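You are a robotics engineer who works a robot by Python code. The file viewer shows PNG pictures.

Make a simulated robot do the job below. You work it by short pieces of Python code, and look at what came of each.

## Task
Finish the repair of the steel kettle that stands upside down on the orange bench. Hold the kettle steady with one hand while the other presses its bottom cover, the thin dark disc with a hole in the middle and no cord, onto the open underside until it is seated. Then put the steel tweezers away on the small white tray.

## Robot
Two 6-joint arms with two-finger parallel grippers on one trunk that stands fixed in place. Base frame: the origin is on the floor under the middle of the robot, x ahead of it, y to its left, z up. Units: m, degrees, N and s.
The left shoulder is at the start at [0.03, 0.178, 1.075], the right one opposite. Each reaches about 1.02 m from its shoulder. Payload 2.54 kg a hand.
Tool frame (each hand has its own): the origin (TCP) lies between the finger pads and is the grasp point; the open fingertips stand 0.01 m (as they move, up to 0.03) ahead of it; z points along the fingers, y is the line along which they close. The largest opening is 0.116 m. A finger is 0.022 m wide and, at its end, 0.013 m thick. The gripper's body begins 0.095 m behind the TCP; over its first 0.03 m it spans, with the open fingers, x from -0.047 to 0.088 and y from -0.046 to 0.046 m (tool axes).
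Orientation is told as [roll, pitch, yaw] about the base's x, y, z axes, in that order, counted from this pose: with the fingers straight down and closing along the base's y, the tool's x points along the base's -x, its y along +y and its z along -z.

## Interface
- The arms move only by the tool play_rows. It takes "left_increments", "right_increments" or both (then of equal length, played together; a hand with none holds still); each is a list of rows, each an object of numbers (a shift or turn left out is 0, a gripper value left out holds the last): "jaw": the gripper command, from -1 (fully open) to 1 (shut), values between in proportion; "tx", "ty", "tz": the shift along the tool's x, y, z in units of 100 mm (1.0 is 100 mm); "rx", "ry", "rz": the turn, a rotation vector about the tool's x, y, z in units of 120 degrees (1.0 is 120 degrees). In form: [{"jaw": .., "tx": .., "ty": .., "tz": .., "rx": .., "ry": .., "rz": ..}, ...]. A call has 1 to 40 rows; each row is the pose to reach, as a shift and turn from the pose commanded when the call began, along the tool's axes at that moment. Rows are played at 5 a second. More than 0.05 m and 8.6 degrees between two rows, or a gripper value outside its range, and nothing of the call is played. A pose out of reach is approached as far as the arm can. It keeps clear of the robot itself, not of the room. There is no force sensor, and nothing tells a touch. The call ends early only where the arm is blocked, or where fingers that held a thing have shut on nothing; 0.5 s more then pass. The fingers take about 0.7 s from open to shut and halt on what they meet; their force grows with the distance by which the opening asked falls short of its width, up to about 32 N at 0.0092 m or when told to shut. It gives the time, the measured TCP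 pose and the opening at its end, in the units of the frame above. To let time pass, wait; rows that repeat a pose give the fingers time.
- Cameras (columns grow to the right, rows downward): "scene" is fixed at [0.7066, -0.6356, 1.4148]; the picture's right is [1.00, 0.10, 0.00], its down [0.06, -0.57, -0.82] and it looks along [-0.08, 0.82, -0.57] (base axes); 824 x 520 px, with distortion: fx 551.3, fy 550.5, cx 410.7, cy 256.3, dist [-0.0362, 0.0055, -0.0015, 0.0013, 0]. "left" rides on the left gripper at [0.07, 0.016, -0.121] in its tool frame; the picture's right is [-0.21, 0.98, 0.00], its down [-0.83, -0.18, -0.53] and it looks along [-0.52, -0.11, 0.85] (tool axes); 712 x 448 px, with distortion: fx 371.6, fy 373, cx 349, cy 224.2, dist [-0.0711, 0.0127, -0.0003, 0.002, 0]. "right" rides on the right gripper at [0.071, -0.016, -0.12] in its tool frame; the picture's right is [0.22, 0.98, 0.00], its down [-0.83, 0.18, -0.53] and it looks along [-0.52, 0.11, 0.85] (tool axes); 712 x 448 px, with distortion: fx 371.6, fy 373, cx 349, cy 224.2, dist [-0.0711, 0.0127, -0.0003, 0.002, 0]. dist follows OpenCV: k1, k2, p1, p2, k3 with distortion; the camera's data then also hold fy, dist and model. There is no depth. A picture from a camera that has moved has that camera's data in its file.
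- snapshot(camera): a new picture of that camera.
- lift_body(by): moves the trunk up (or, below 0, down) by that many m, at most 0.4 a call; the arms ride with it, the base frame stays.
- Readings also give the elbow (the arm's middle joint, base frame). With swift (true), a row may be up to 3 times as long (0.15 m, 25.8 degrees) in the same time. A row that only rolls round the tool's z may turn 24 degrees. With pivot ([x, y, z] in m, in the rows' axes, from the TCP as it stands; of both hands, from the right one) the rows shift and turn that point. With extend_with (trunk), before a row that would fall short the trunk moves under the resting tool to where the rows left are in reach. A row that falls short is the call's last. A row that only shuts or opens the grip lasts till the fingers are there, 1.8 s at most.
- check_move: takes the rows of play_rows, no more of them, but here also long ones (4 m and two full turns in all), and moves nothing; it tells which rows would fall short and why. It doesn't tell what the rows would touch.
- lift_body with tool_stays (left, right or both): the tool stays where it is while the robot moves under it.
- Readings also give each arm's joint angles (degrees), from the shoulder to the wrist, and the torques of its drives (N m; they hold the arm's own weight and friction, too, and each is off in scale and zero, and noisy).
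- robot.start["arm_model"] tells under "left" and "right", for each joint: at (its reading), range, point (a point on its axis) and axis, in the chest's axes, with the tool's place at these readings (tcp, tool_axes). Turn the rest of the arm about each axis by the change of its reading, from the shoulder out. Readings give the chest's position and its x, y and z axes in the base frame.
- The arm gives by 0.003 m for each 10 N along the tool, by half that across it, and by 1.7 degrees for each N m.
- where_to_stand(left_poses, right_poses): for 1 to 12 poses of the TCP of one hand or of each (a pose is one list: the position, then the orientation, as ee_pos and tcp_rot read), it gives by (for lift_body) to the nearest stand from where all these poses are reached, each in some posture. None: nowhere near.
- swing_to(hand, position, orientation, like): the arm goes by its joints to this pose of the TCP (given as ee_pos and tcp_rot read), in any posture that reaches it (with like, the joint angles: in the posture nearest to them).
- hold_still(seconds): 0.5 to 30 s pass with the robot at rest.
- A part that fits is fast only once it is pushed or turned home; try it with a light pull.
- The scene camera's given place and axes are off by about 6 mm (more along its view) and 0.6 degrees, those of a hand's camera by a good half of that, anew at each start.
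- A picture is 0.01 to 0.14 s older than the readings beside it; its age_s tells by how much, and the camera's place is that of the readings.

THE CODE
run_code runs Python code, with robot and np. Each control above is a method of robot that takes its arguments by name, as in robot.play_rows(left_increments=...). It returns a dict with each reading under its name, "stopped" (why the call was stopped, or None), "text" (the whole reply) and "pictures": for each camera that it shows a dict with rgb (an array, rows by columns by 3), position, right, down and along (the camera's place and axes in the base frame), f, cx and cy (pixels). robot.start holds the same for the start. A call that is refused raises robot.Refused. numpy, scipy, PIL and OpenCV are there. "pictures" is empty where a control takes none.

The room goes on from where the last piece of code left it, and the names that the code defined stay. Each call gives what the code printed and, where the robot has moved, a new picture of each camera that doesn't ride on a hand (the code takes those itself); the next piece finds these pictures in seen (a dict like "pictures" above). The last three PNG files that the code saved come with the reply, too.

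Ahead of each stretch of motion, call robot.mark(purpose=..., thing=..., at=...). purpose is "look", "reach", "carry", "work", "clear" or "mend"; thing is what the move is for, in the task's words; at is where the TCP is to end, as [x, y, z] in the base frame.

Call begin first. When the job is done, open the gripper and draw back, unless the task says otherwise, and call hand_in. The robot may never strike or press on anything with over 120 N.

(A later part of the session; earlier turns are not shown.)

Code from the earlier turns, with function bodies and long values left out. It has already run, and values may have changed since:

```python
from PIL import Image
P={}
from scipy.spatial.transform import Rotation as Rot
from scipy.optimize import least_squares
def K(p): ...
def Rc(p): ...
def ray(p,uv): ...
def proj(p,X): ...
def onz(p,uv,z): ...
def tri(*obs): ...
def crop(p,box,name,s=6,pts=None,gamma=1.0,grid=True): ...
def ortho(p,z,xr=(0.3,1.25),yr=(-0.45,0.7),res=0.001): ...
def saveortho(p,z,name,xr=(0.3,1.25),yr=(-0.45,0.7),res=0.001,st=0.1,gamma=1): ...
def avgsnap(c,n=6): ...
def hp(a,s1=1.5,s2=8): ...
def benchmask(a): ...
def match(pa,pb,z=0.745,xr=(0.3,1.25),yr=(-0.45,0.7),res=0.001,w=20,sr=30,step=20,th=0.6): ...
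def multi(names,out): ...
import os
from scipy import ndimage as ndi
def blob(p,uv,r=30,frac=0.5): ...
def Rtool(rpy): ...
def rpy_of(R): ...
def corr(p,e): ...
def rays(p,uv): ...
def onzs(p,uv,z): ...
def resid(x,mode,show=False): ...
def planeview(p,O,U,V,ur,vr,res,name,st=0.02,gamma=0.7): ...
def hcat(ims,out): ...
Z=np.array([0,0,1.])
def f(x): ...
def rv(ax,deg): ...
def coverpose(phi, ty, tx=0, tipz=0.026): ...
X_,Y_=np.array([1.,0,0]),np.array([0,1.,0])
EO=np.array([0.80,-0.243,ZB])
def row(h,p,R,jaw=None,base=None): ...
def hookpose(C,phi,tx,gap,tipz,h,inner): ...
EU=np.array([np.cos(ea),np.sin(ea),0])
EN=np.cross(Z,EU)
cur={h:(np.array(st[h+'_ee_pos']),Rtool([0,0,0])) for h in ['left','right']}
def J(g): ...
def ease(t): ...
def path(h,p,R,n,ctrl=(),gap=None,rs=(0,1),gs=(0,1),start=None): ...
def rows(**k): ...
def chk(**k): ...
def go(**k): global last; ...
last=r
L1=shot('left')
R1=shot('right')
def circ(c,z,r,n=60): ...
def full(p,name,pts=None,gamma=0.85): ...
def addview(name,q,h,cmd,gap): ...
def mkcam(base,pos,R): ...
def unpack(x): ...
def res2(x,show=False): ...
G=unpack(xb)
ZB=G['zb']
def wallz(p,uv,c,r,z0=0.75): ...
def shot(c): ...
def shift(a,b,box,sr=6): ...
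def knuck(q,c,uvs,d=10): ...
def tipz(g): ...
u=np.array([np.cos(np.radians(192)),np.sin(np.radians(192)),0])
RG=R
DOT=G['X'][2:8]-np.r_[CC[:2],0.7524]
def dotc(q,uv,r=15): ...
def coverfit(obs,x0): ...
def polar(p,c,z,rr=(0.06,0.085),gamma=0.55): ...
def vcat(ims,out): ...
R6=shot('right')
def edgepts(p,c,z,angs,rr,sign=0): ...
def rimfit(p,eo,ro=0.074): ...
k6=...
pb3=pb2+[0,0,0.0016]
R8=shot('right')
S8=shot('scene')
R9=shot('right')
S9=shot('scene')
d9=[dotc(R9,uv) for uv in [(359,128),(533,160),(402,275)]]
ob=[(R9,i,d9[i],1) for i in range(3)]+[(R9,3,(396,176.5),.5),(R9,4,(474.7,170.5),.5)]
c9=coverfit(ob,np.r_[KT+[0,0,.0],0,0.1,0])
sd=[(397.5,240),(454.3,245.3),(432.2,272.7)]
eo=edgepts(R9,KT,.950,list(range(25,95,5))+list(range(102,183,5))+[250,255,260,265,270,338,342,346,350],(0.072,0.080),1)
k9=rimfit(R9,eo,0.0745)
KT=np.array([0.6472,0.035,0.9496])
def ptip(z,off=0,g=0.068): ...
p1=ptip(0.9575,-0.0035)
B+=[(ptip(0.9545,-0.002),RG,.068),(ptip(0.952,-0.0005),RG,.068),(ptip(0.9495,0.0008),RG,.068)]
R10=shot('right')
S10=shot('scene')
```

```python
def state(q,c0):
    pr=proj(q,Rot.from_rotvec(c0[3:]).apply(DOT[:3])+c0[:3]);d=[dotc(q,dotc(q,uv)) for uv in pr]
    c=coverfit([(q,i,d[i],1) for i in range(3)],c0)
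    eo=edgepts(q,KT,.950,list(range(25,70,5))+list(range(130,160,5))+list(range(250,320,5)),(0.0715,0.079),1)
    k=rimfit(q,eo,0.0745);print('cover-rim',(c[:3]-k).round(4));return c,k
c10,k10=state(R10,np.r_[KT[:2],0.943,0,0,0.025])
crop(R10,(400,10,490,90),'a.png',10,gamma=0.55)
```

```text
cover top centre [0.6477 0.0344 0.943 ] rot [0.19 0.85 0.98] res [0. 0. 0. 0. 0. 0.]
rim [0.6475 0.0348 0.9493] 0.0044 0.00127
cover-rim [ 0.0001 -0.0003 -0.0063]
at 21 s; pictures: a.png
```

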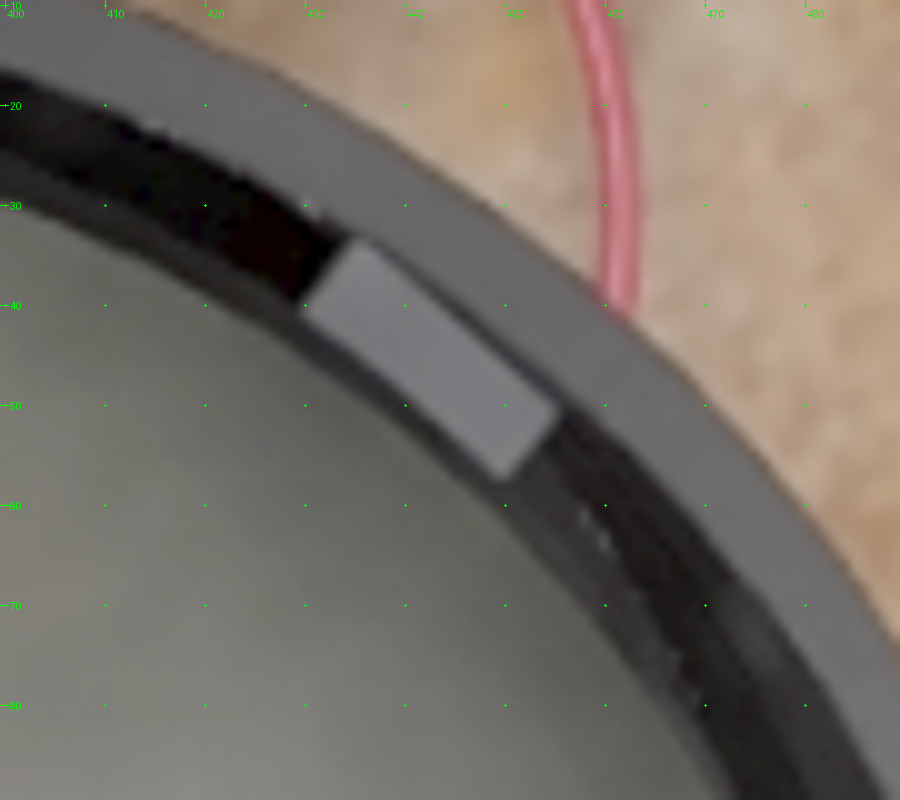

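```python
robot.mark(purpose='work',thing='bottom cover',at=[float(v) for v in ptip(0.931)])
go(right=path('right',ptip(0.931),RG,7))
R11=shot('right');S11=shot('scene')
c11,k11=state(R11,c10-[0,0,0.003,0,0,0])
full(R11,'b.png');crop(S11,(355,190,495,310),'c.png',8,gamma=0.7)
```

```text
t 22.6 stopped None chest [0.0017, -0.001, 0.9752]
left [0.5642, -0.0526, 0.8479] [2.5, -58.1, -37.8] gap 0.0262 err mm [-1.8 -0.8  0.4] deg [ 1.   -0.87  0.12] 
   q [-17.1, 28.3, 0.0, 159.9, 26.3, 36.1, -33.0] tq [1.14, -15.3, -0.32, -5.18, 1.11, -0.76, 0.29]
right [0.6456, 0.0365, 0.9728] [0.1, 0.1, -77.7] gap 0.0707 err mm [-1.6  1.5 10.9] deg [ 0.12 -0.08  0.3 ] 
   q [-19.2, 39.5, 0.0, 95.0, 0.1, 89.8, 96.9] tq [-0.44, -21.4, -1.74, -3.21, 0.21, 0.67, 0.2]
cover top centre [0.6484 0.0348 0.9431] rot [0.09 1.23 0.92] res [-0. -0. -0. -0. -0.  0.]
rim [0.6485 0.0357 0.9481] 0.0028 0.00098
cover-rim [-0.0001 -0.0009 -0.005 ]
at 23 s; pictures: scene, b.png, c.png
```

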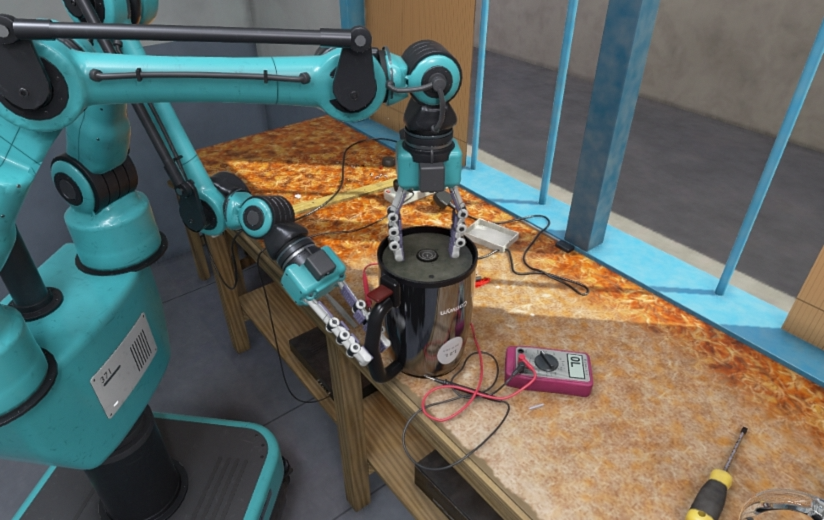

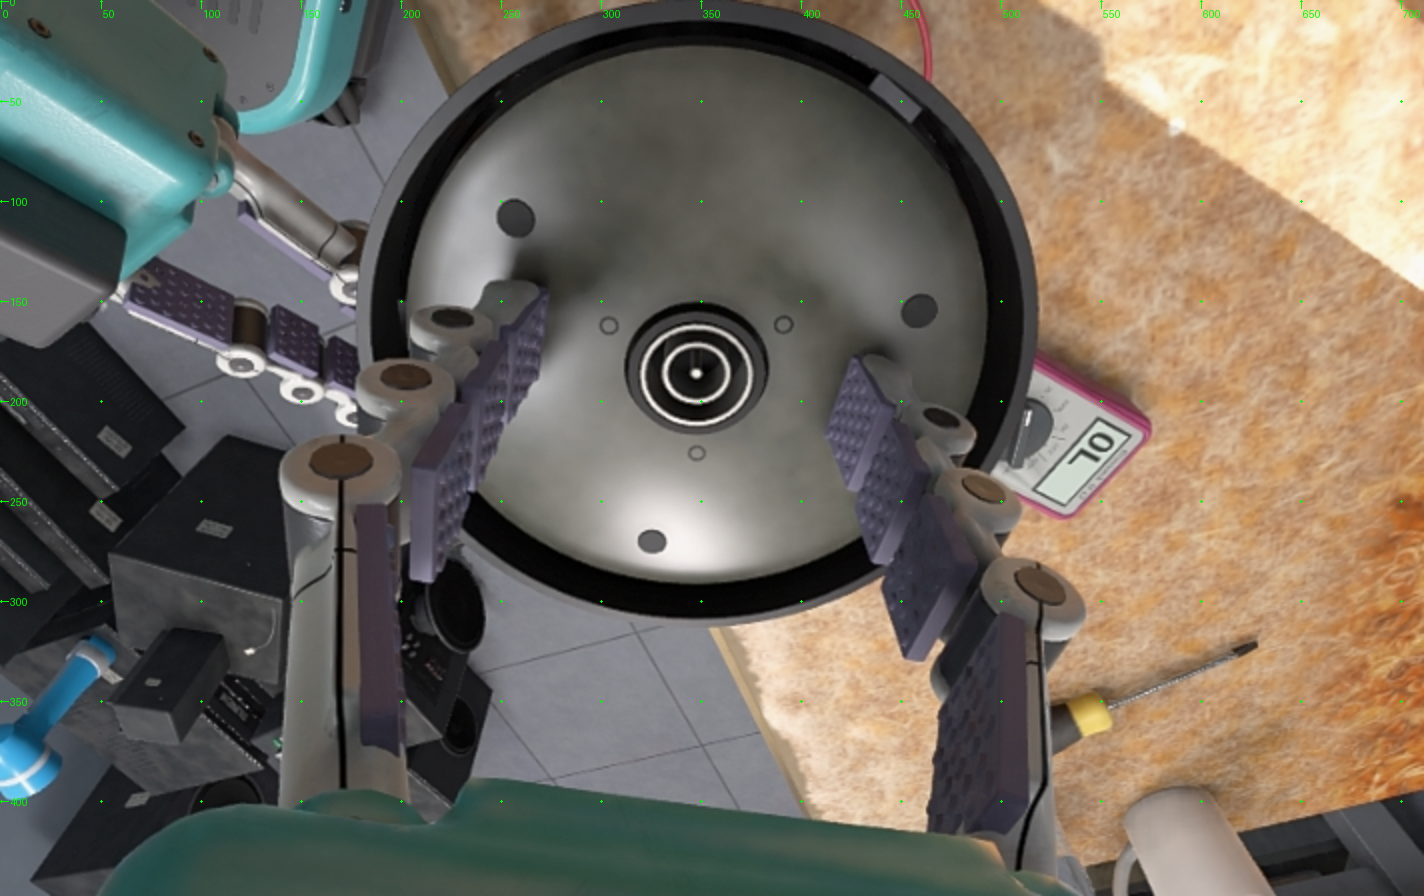

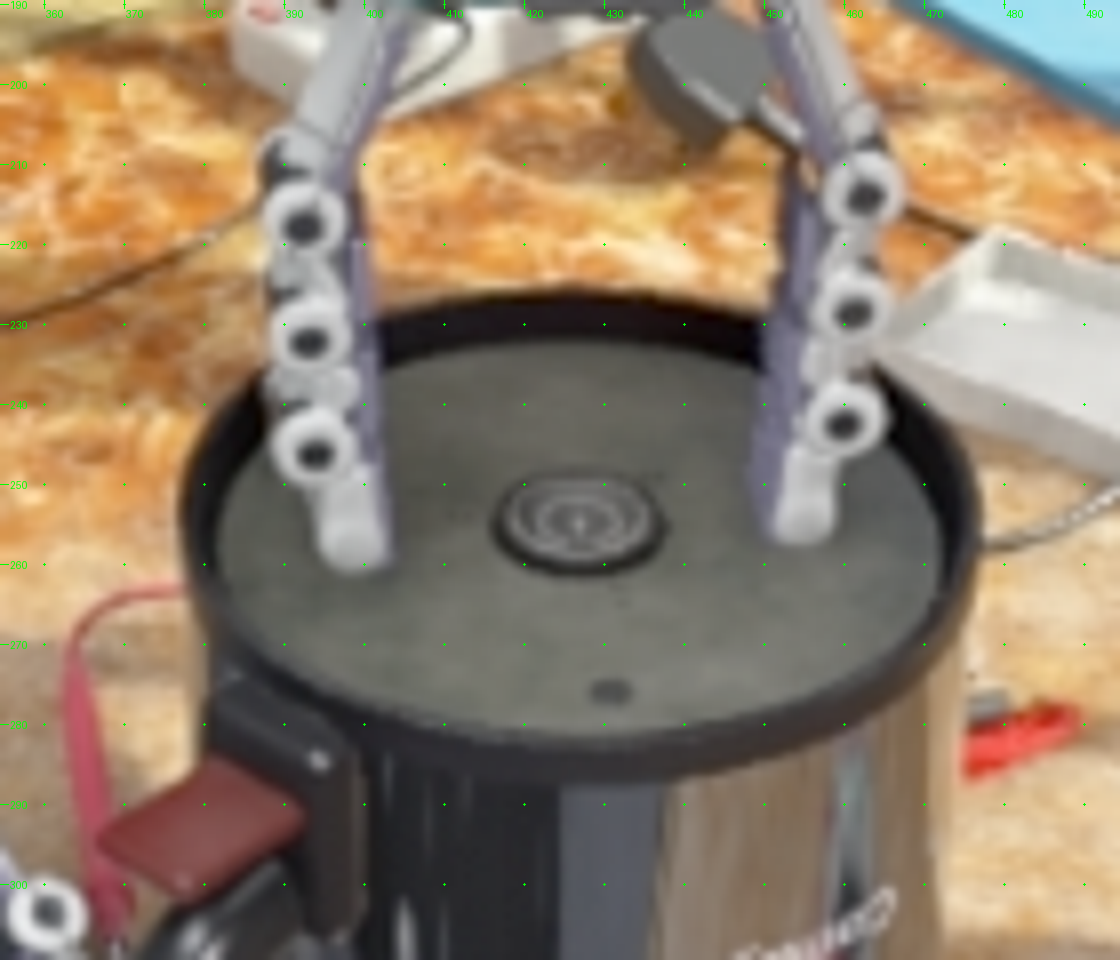

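```python
crop(P['scene'],(425,222,455,250),'t1.png',22,gamma=0.45);crop(P['right'],(390,318,420,346),'t2.png',22,gamma=0.45);multi(['t1.png','t2.png'],'a.png')
crop(R11,(420,20,480,75),'t1.png',13,gamma=0.5);crop(R6,(500,35,560,90),'t2.png',13,gamma=0.5);multi(['t1.png','t2.png'],'b.png')
crop(R1,(380,290,580,448),'c.png',6,gamma=0.45)
os.remove('t1.png');os.remove('t2.png')
print(shift(S10,S11,(426,272,436,279),3),shift(S10,S11,(420,250,433,258),3))
```

```text
(np.float32(0.21), np.float32(0.68), 0.96) (np.float32(-0.11), np.float32(-0.02), 0.95)
at 23 s; pictures: a.png, b.png, c.png
```

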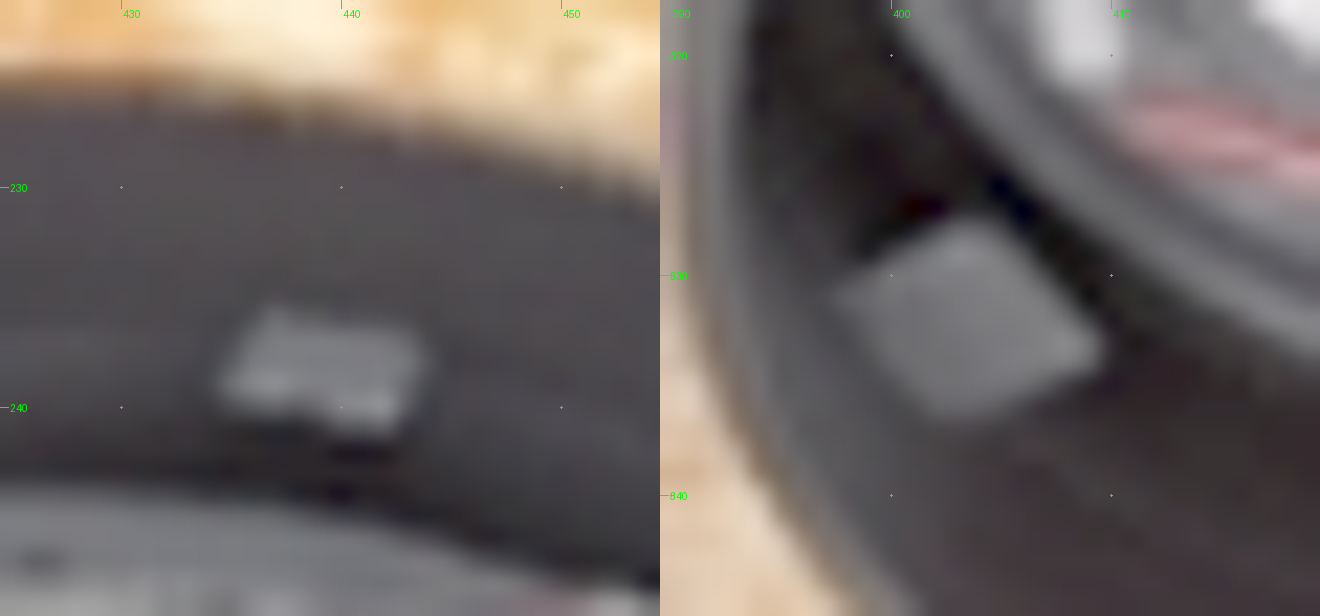

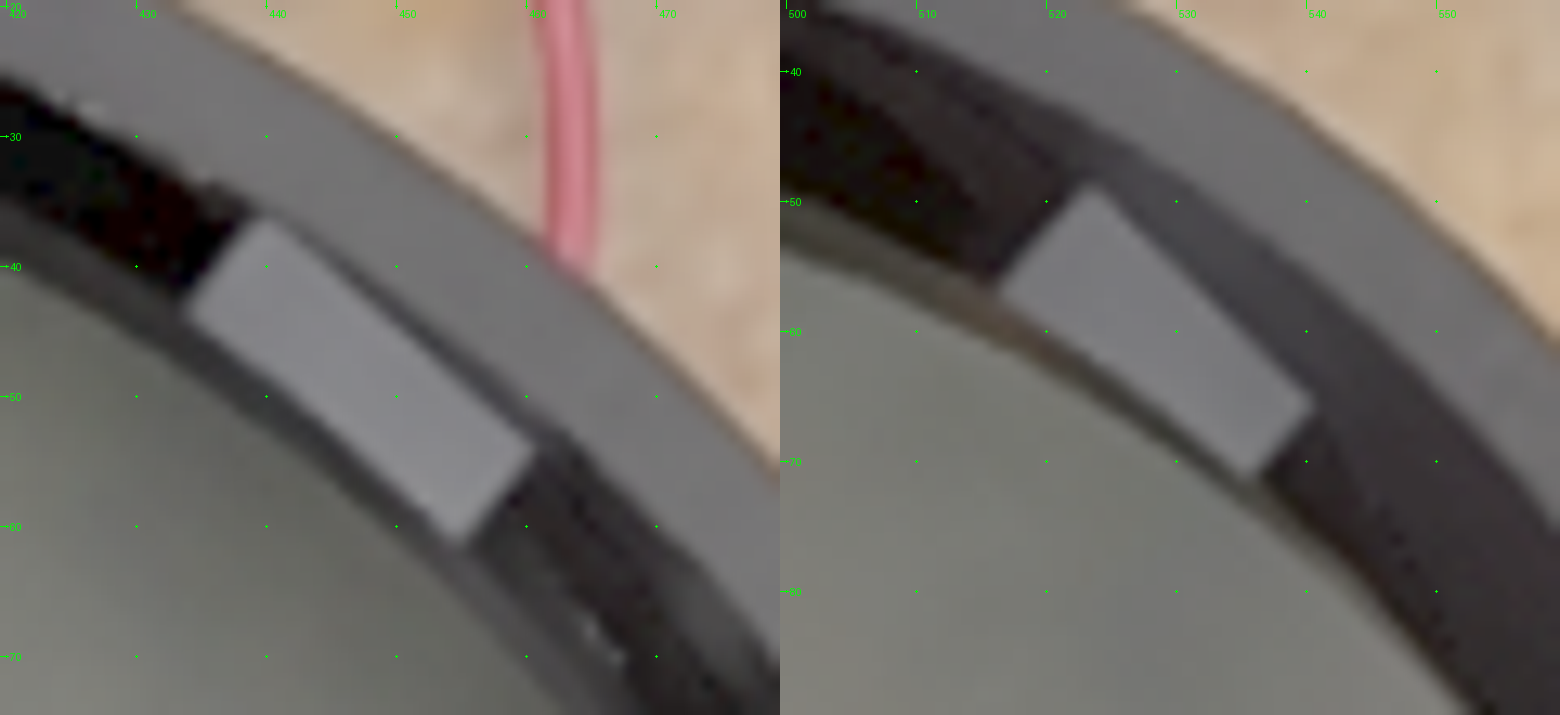

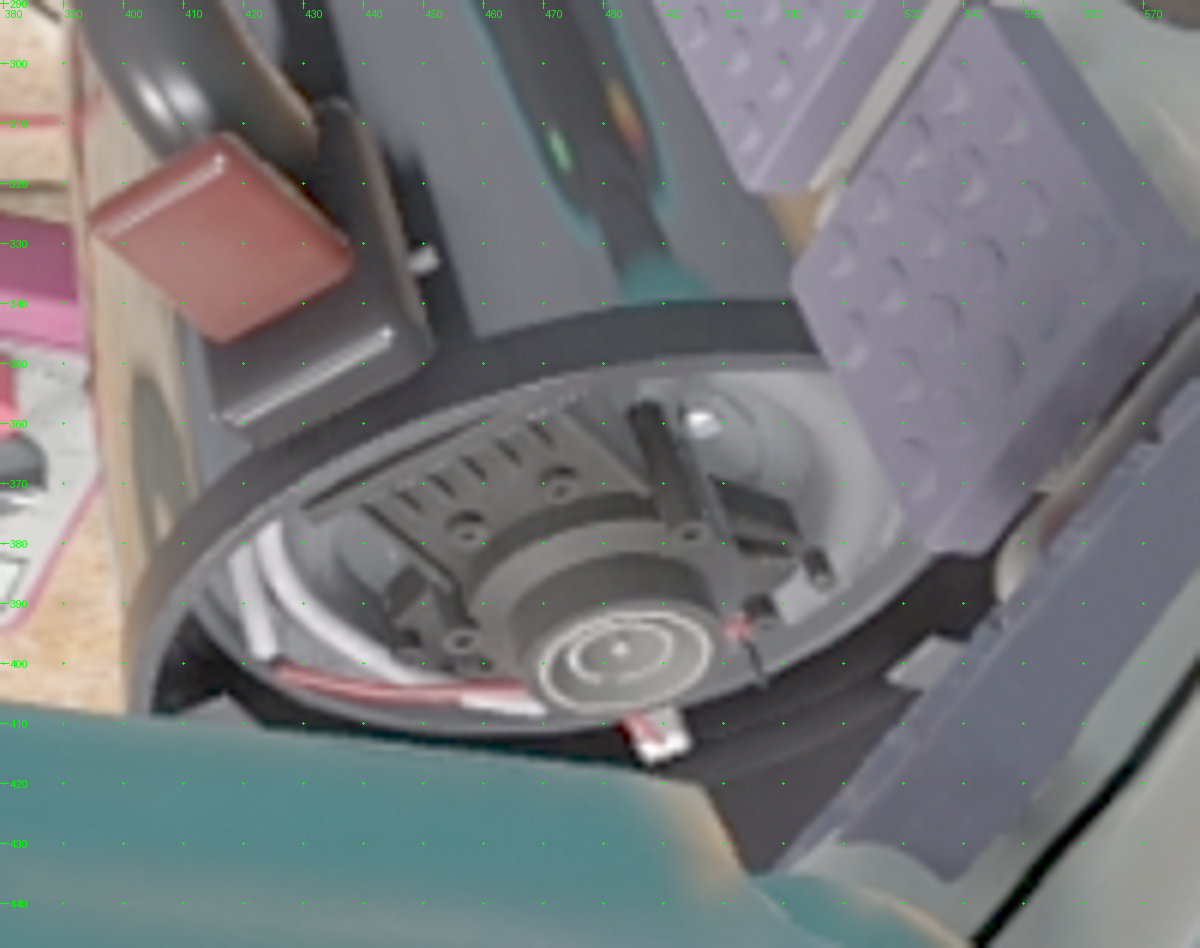

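```python
def lugpts(x,c,da=0,dz=0):
    a,ro,zo,ri,zi,w=x;a=a+np.radians(da);e=np.array([np.cos(a),np.sin(a),0]);t=np.cross(Z,e);c=np.r_[c[:2],dz]
    return np.array([c+ro*e+w*t+zo*Z,c+ro*e-w*t+zo*Z,c+ri*e+w*t+zi*Z,c+ri*e-w*t+zi*Z])
K0=np.array([0.6483,0.0358])
def f(x):
    return np.r_[(proj(G['S'],lugpts(x,K0))-[(436.3,235.3),(444,236.7),(434.3,239.7),(442.3,241.5)]).ravel(),
     (proj(G['R0'],lugpts(x,K0,-120))-[(402.5,337),(397.3,331),(410,333.3),(404,327)]).ravel(),
     0.5*(proj(R6,lugpts(x,k6,0,k6[2]-0.9485))[:2]-[(523.5,48.5),(541,65.7)]).ravel()]
s=least_squares(f,[1.4,.07,.936,.062,.93,.006]);print(s.x.round(4),s.fun.round(1))
print(tri((R11,dotc(R11,(326,270))),(S11,(430.9,275.8))),tri((R11,(348,186)),(S11,(426.7,254.8))))
print(tri((R10,dotc(R10,(326,261))),(S10,(430.7,275.1))),tri((R10,(347.8,177.5)),(S10,(426.7,254.8))))
```

```text
[1.3808 0.0717 0.9305 0.0617 0.9292 0.0063] [-0.1  0.4 -0.2  0.3  0.2 -0.1 -0.1 -0.6  0.3 -0.   0.   0.3 -0.2 -0.5
  0.3 -0.  -0.1 -0.3  0.4  0.2]
(array([ 0.6582, -0.0158,  0.9426]), [0.0006, 0.0006]) (array([0.6477, 0.0344, 0.9432]), [0.0008, 0.0008])
(array([ 0.6576, -0.0155,  0.9435]), [0.0003, 0.0003]) (array([0.6474, 0.0345, 0.943 ]), [0.0004, 0.0004])
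at 23 s; pictures: none, as the robot has not moved
```

```python
robot.mark(purpose='work',thing='bottom cover',at=[float(v) for v in ptip(0.924)])
go(right=path('right',ptip(0.924),RG,4))
R12=shot('right');S12=shot('scene')
print(shift(S10,S12,(426,272,436,278),5),shift(S10,S12,(420,250,433,258),3))
full(R12,'b.png');crop(S12,(355,190,495,310),'c.png',8,gamma=0.7)
```

```text
t 23.7 stopped None chest [0.0003, -0.0, 0.9744]
left [0.5642, -0.0526, 0.8479] [2.5, -58.1, -37.8] gap 0.0262 err mm [-1.8 -0.8  0.4] deg [ 1.   -0.87  0.12] 
   q [-17.0, 28.4, 0.0, 159.9, 26.3, 36.1, -33.0] tq [0.96, -15.8, -0.06, -5.47, 1.45, -0.62, 0.31]
right [0.6456, 0.0358, 0.972] [0.3, 0.0, -77.6] gap 0.0734 err mm [-1.6  0.8 17.1] deg [ 0.06 -0.29  0.4 ] 
   q [-19.2, 39.5, 0.0, 95.3, 0.0, 89.7, 96.9] tq [-0.29, -17.79, -1.46, 1.15, 0.25, 0.94, 0.14]
(np.float32(0.21), np.float32(0.65), 0.96) (np.float32(-0.1), np.float32(-0.01), 0.95)
at 24 s; pictures: scene, b.png, c.png
```

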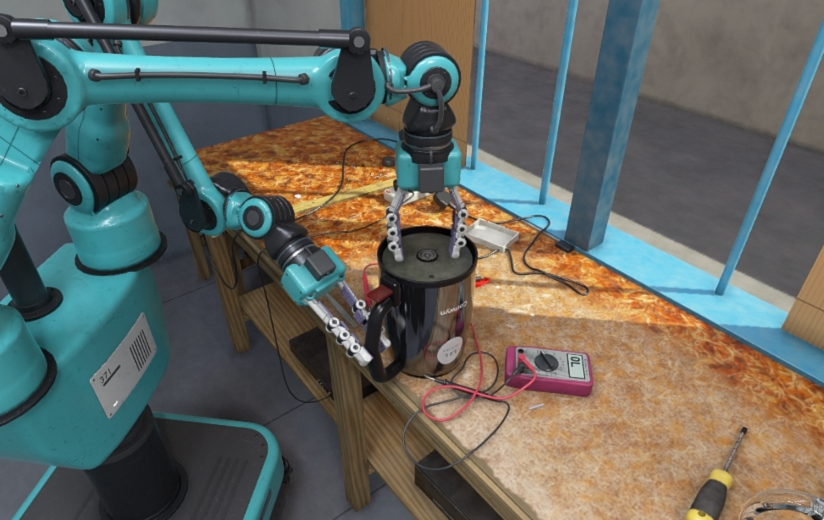

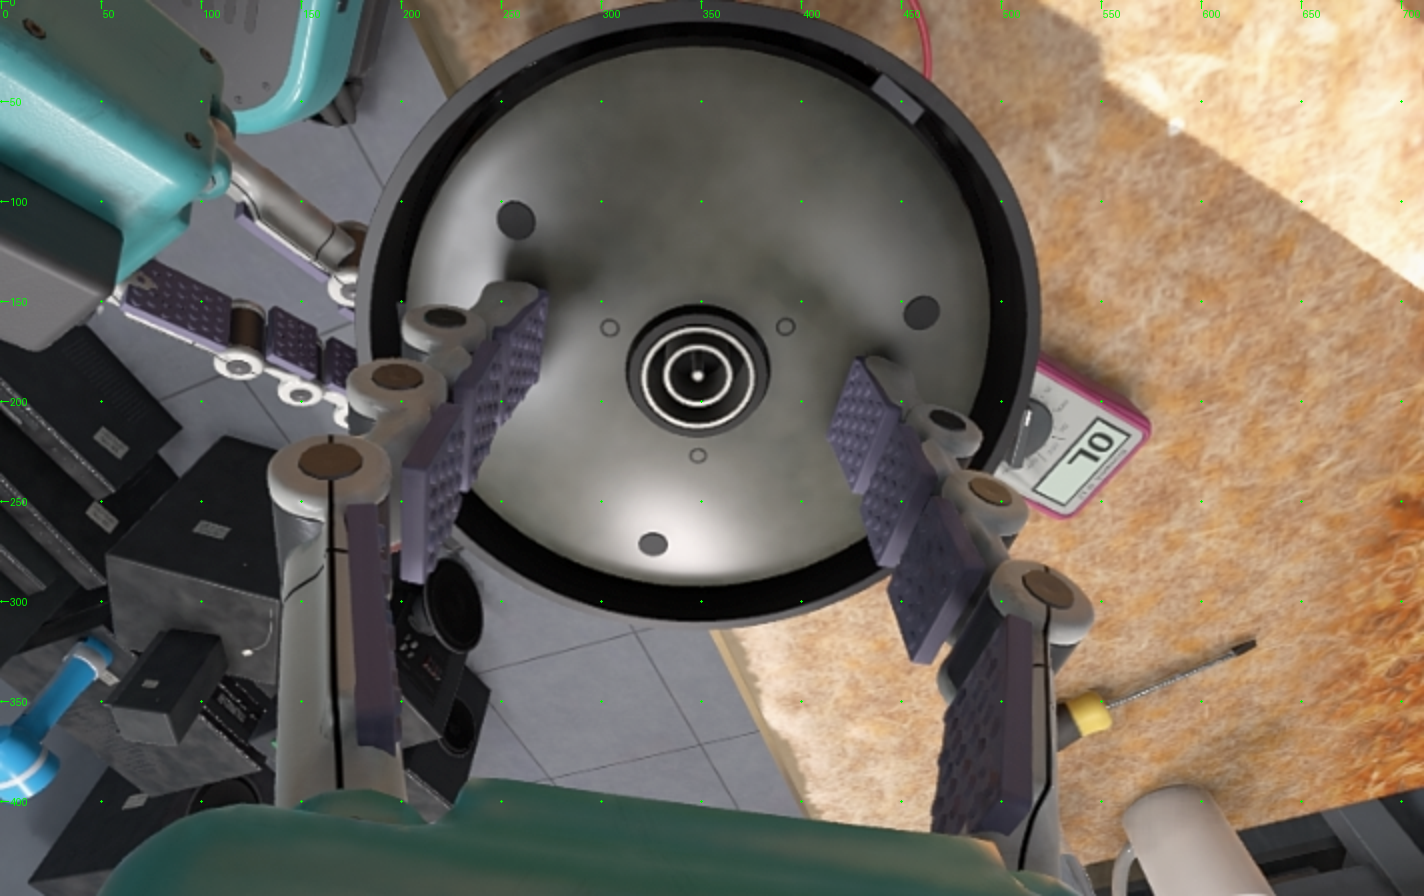

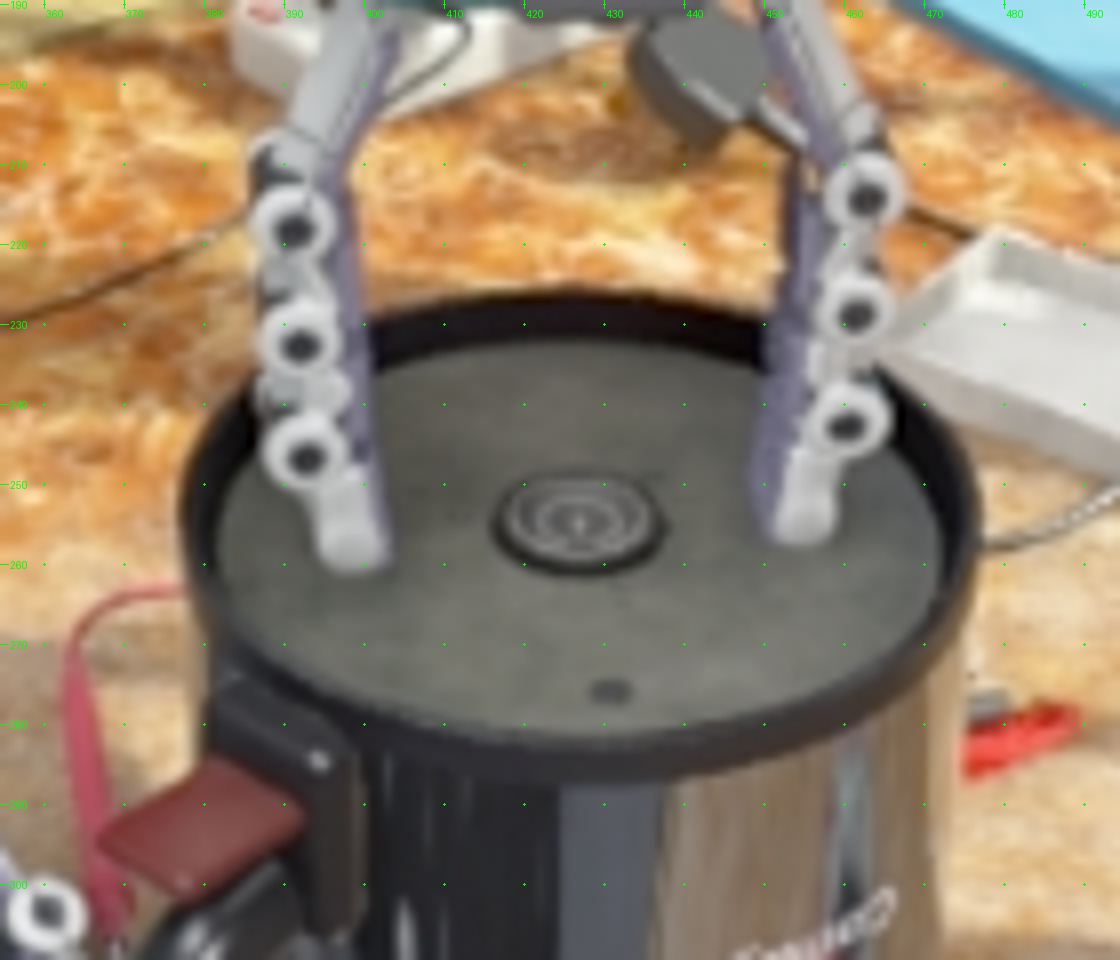

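```python
ims=[]
for z in (0.931,0.9335,0.936):
    hcat([planeview(G[c],np.r_[0.648,0.0355,z],X_,Y_,(-0.04,0.04),(-0.035,0.035),0.0002,None,st=0.01,gamma=0.45) for c in ['S','R0','R1','L0']],'t.png');ims.append(Image.open('t.png').copy())
os.remove('t.png');vcat(ims,'a.png')
def ringc(q,uv,r=7):
    g=q['rgb'][...,1].astype(float);u,v=int(round(uv[0])),int(round(uv[1]));sub=g[v-r:v+r+1,u-r:u+r+1];yy,xx=np.mgrid[-r:r+1,-r:r+1]
    w=np.clip(ndi.grey_closing(sub,size=5)-sub-4,0,None);return np.array([(w*xx).sum()/w.sum()+u,(w*yy).sum()/w.sum()+v])
def pin(q,uv,r=4):
    g=q['rgb'][...,1].astype(float);u,v=int(round(uv[0])),int(round(uv[1]));sub=g[v-r:v+r+1,u-r:u+r+1];yy,xx=np.mgrid[-r:r+1,-r:r+1];w=np.clip(sub-120,0,None)
    return np.array([(w*xx).sum()/w.sum()+u,(w*yy).sum()/w.sum()+v])
def rel(q,c0,pv):
    pr=proj(q,Rot.from_rotvec(c0[3:]).apply(DOT)+c0[:3]);d=[dotc(q,dotc(q,uv)) for uv in pr[:3]]
    c0=coverfit([(q,i,d[i],1) for i in range(3)],c0);pr=proj(q,Rot.from_rotvec(c0[3:]).apply(DOT)+c0[:3])
    d+=[ringc(q,uv) for uv in pr[3:]];c=coverfit([(q,i,d[i],1) for i in range(6)],c0)
    o,dd=ray(q,pin(q,pv));t=((c[:2]-o[:2])@dd[:2])/(dd[:2]@dd[:2]);print('  pin above cover',((o+t*dd)-c[:3]).round(4))
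rel(R10,c10,(348,177));rel(R11,c11,(348,186));rel(R12,c11,(348.5,187.5))
```

```text
cover top centre [0.6477 0.0344 0.943 ] rot [0.19 0.85 0.98] res [0. 0. 0. 0. 0. 0.]
cover top centre [0.6477 0.0343 0.9429] rot [0.17 0.78 1.04] res [ 0.1  0.2 -0.1  0.   0.1  0.  -0.3 -0.3  0.4  0.  -0.1  0. ]
  pin above cover [0.0001 0.0001 0.0001]
cover top centre [0.6484 0.0348 0.9431] rot [0.08 1.35 0.9 ] res [ 0. -0.  0.  0.  0.  0.]
cover top centre [0.6484 0.0347 0.9428] rot [0.09 0.83 1.04] res [-0.   0.  -0.2  0.   0.1 -0.  -0.2 -0.2  0.3  0.1  0.1  0.1]
  pin above cover [-0.0001 -0.      0.0011]
cover top centre [0.6486 0.035  0.9442] rot [0.42 5.75 0.36] res [ 0. -0. -0. -0.  0. -0.]
cover top centre [0.6483 0.0344 0.9425] rot [0.31 2.07 1.21] res [-0.4 -1.3 -0.8  0.   0.6 -0.4  0.2  1.1  0.3  0.5  0.3  0.2]
  pin above cover [-0.0002 -0.0001  0.0006]
at 24 s; pictures: a.png
```

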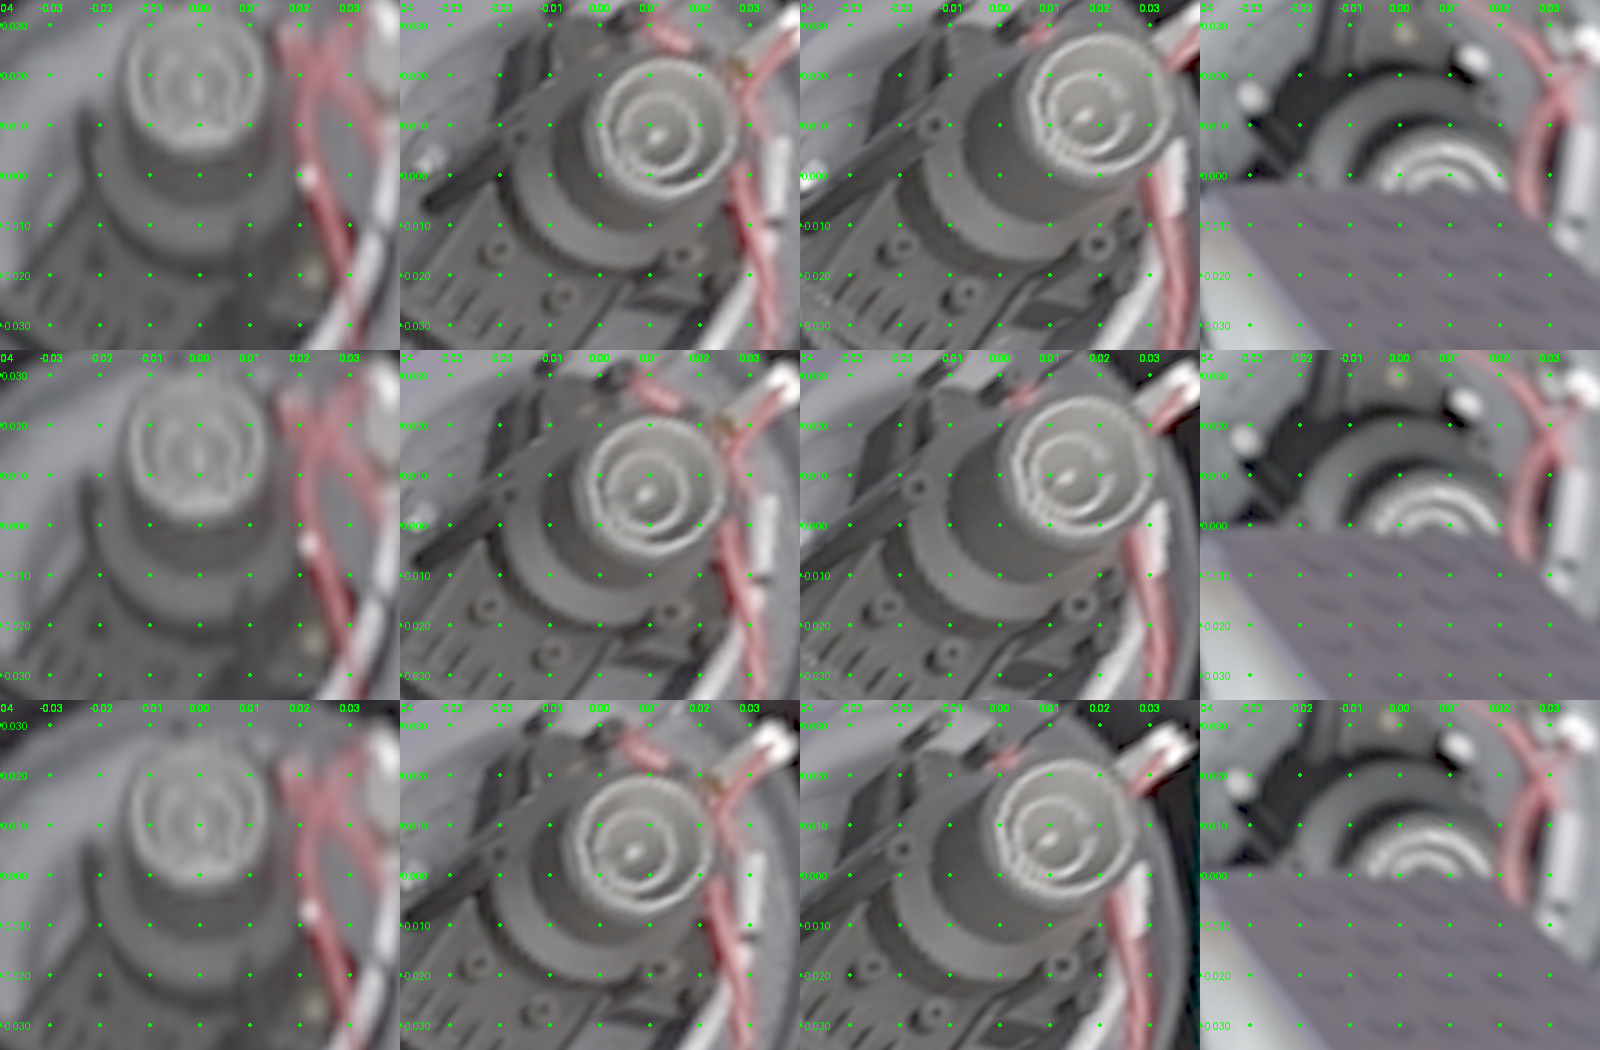

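```python
robot.mark(purpose='clear',thing='bottom cover',at=[float(v) for v in ptip(0.951)])
go(right=path('right',ptip(0.951),RG,5))
R13=shot('right');S13=shot('scene')
print(shift(S10,S13,(426,272,436,278),5),shift(S10,S13,(420,250,433,258),3))
rel(R13,c10,(348,177))
full(R13,'b.png');crop(S13,(355,190,495,310),'c.png',8,gamma=0.7)
```

```text
t 24.9 stopped stopped in row 5 (right hand): the held thing left the tool; the commanded pose is now the measured one chest [0.0025, 0.0004, 0.9734]
t: 24.9
left_ee_pos: [0.5642, -0.0525, 0.848]
left_tcp_rot: [2.5, -58.0, -37.9]
left_finger_gap: 0.0262
left_joint angles: [-17.1, 27.9, 0.0, 159.8, 26.2, 36.0, -33.0]
left_joint torques: [1.65, -15.59, 0.23, -5.77, 0.93, -1.08, 0.43]
left_elbow: [0.1869, 0.1294, 1.2903]
right_ee_pos: [0.6483, 0.0352, 0.9828]
right_tcp_rot: [0.0, 0.1, -77.7]
right_finger_gap: 0.0682
right_joint angles: [-19.1, 39.5, 0.0, 93.2, 0.1, 89.9, 96.8]
right_joint torques: [-0.51, -27.22, -1.72, -13.13, 0.16, 0.3, 0.17]
right_elbow: [0.2425, -0.1038, 1.2481]
right joints allow a turn about the tool's z of: [70.0, -270.0]
trunk travel left (down, up): [-0.023, 0.517]
chest position: [0.0025, 0.0004, 0.9734]
chest axes: [[1.0, -0.0001, -0.0028], [0.0001, 1.0, -0.0001], [0.0028, 0.0001, 1.0]]
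stopped in row 5 (right hand): the held thing left the tool; the commanded pose is now the measured one
left [0.5642, -0.0525, 0.848] [2.5, -58.0, -37.9] gap 0.0262 err mm [-1.8 -0.7  0.5] deg [ 1.06 -0.79  0.02] 
   q [-17.1, 27.9, 0.0, 159.8, 26.2, 36.0, -33.0] tq [1.65, -15.59, 0.23, -5.77, 0.93, -1.08, 0.43]
right [0.6483, 0.0352, 0.9828] [0.0, 0.1, -77.7] gap 0.0682 err mm [1.1 0.2 0.9] deg [0.1  0.02 0.3 ] 
   q [-19.1, 39.5, 0.0, 93.2, 0.1, 89.9, 96.8] tq [-0.51, -27.22, -1.72, -13.13, 0.16, 0.3, 0.17]
(np.float32(0.22), np.float32(0.65), 0.96) (np.float32(-0.03), np.float32(0.01), 0.99)
cover top centre [0.6477 0.035  0.9433] rot [0.02 1.01 0.92] res [ 0. -0.  0.  0.  0.  0.]
cover top centre [0.6477 0.0349 0.9432] rot [-0.05  1.16  0.92] res [ 0.1  0.2 -0.1 -0.   0.   0.  -0.3 -0.3  0.3  0.1 -0.  -0. ]
  pin above cover [-0.0001 -0.      0.0013]
at 25 s; pictures: scene, b.png, c.png
```

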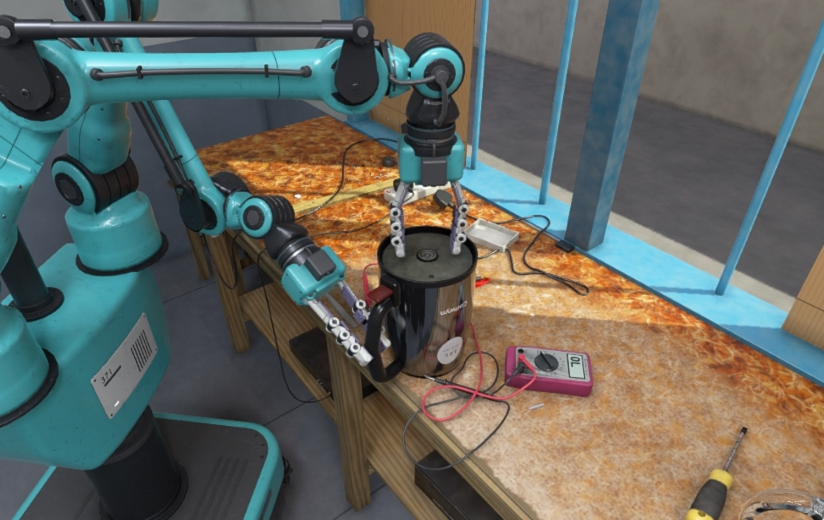

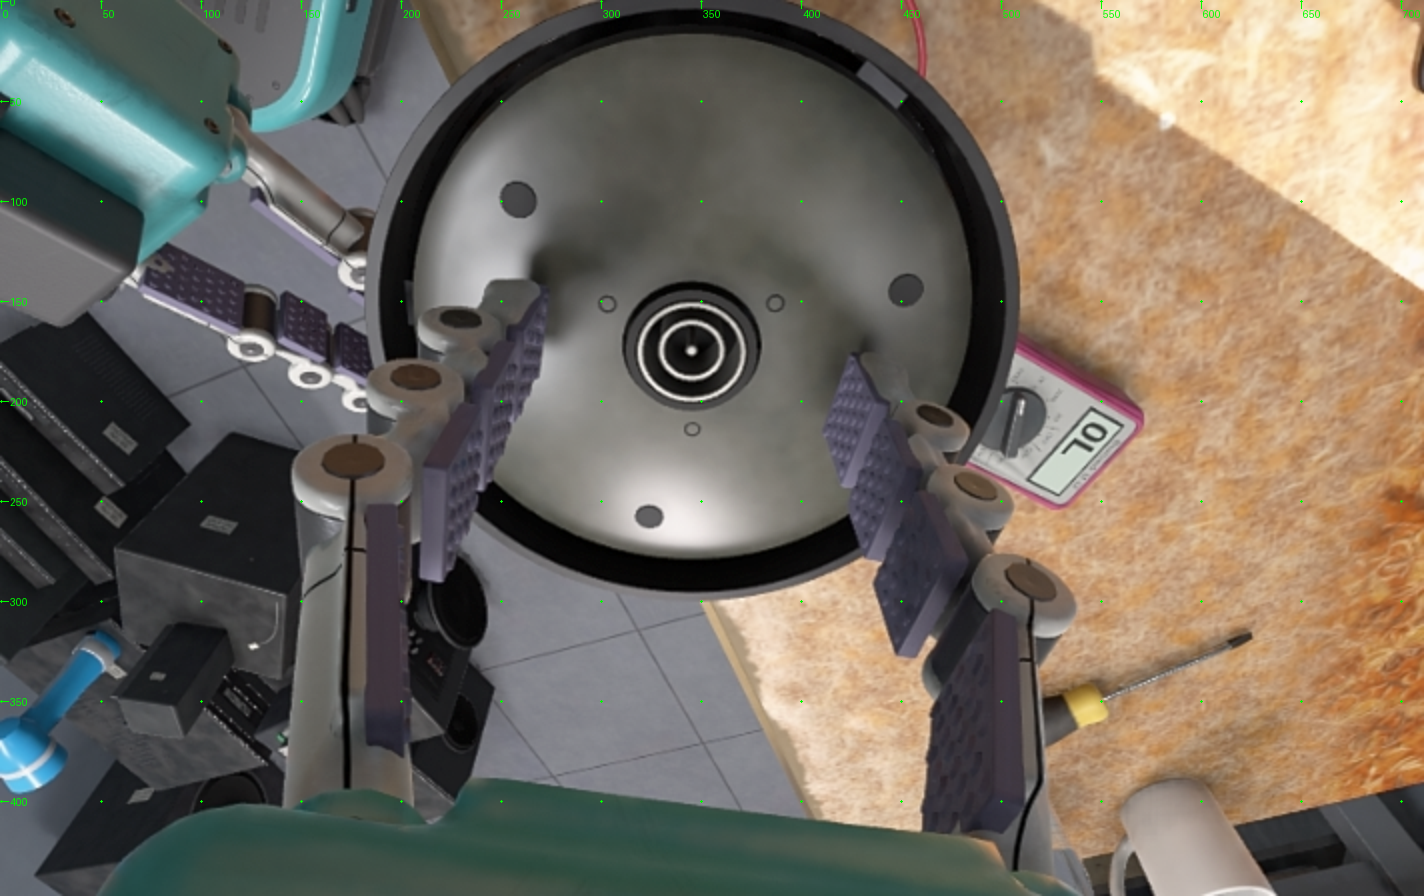

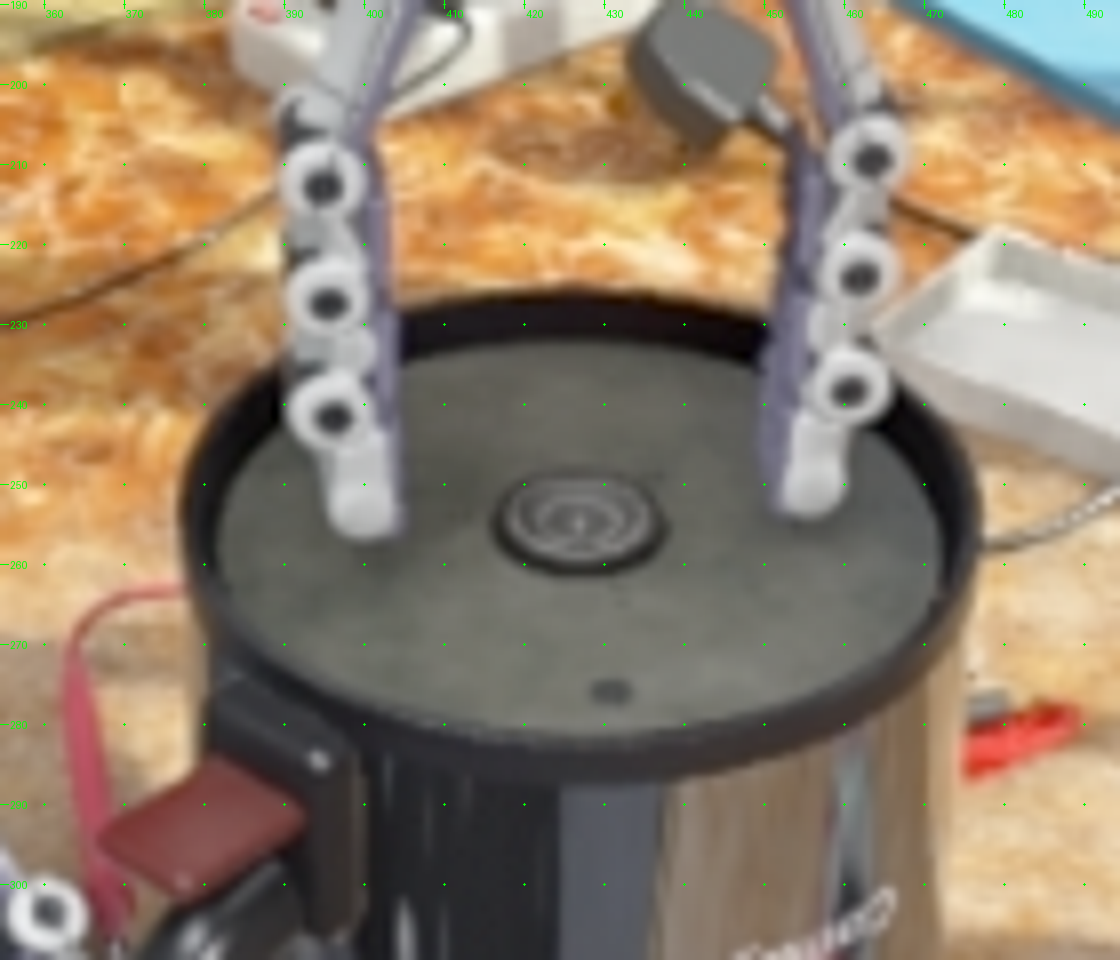

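```python
cur['right']=(np.array(last['right_ee_pos']),Rtool(last['right_tcp_rot']))
hcat([planeview(c,np.r_[0,0,ZB+0.018],X_,Y_,(0.68,0.85),(0.31,0.49),0.0003,None,st=0.02,gamma=1.6) for c in [S13,G['L0'],G['L1']]],'a.png')
vcat([planeview(G[c],np.r_[EO[:2],ZB+0.003],EU,EN,(-0.58,-0.40),(0.005,0.055),0.00015,None,st=0.01,gamma=1.2) for c in ['S','L1','R0','R1']],'b.png')
crop(S13,(455,212,527,260),'t1.png',10,gamma=1.6);crop(L1,(460,195,525,262),'t2.png',8,gamma=1.6);crop(P['left'],(445,150,505,228),'t3.png',7,gamma=1.6);multi(['t1.png','t2.png','t3.png'],'c.png')
for t in 't1 t2 t3'.split(): os.remove(t+'.png')
```

```text
at 25 s; pictures: a.png, b.png, c.png
```

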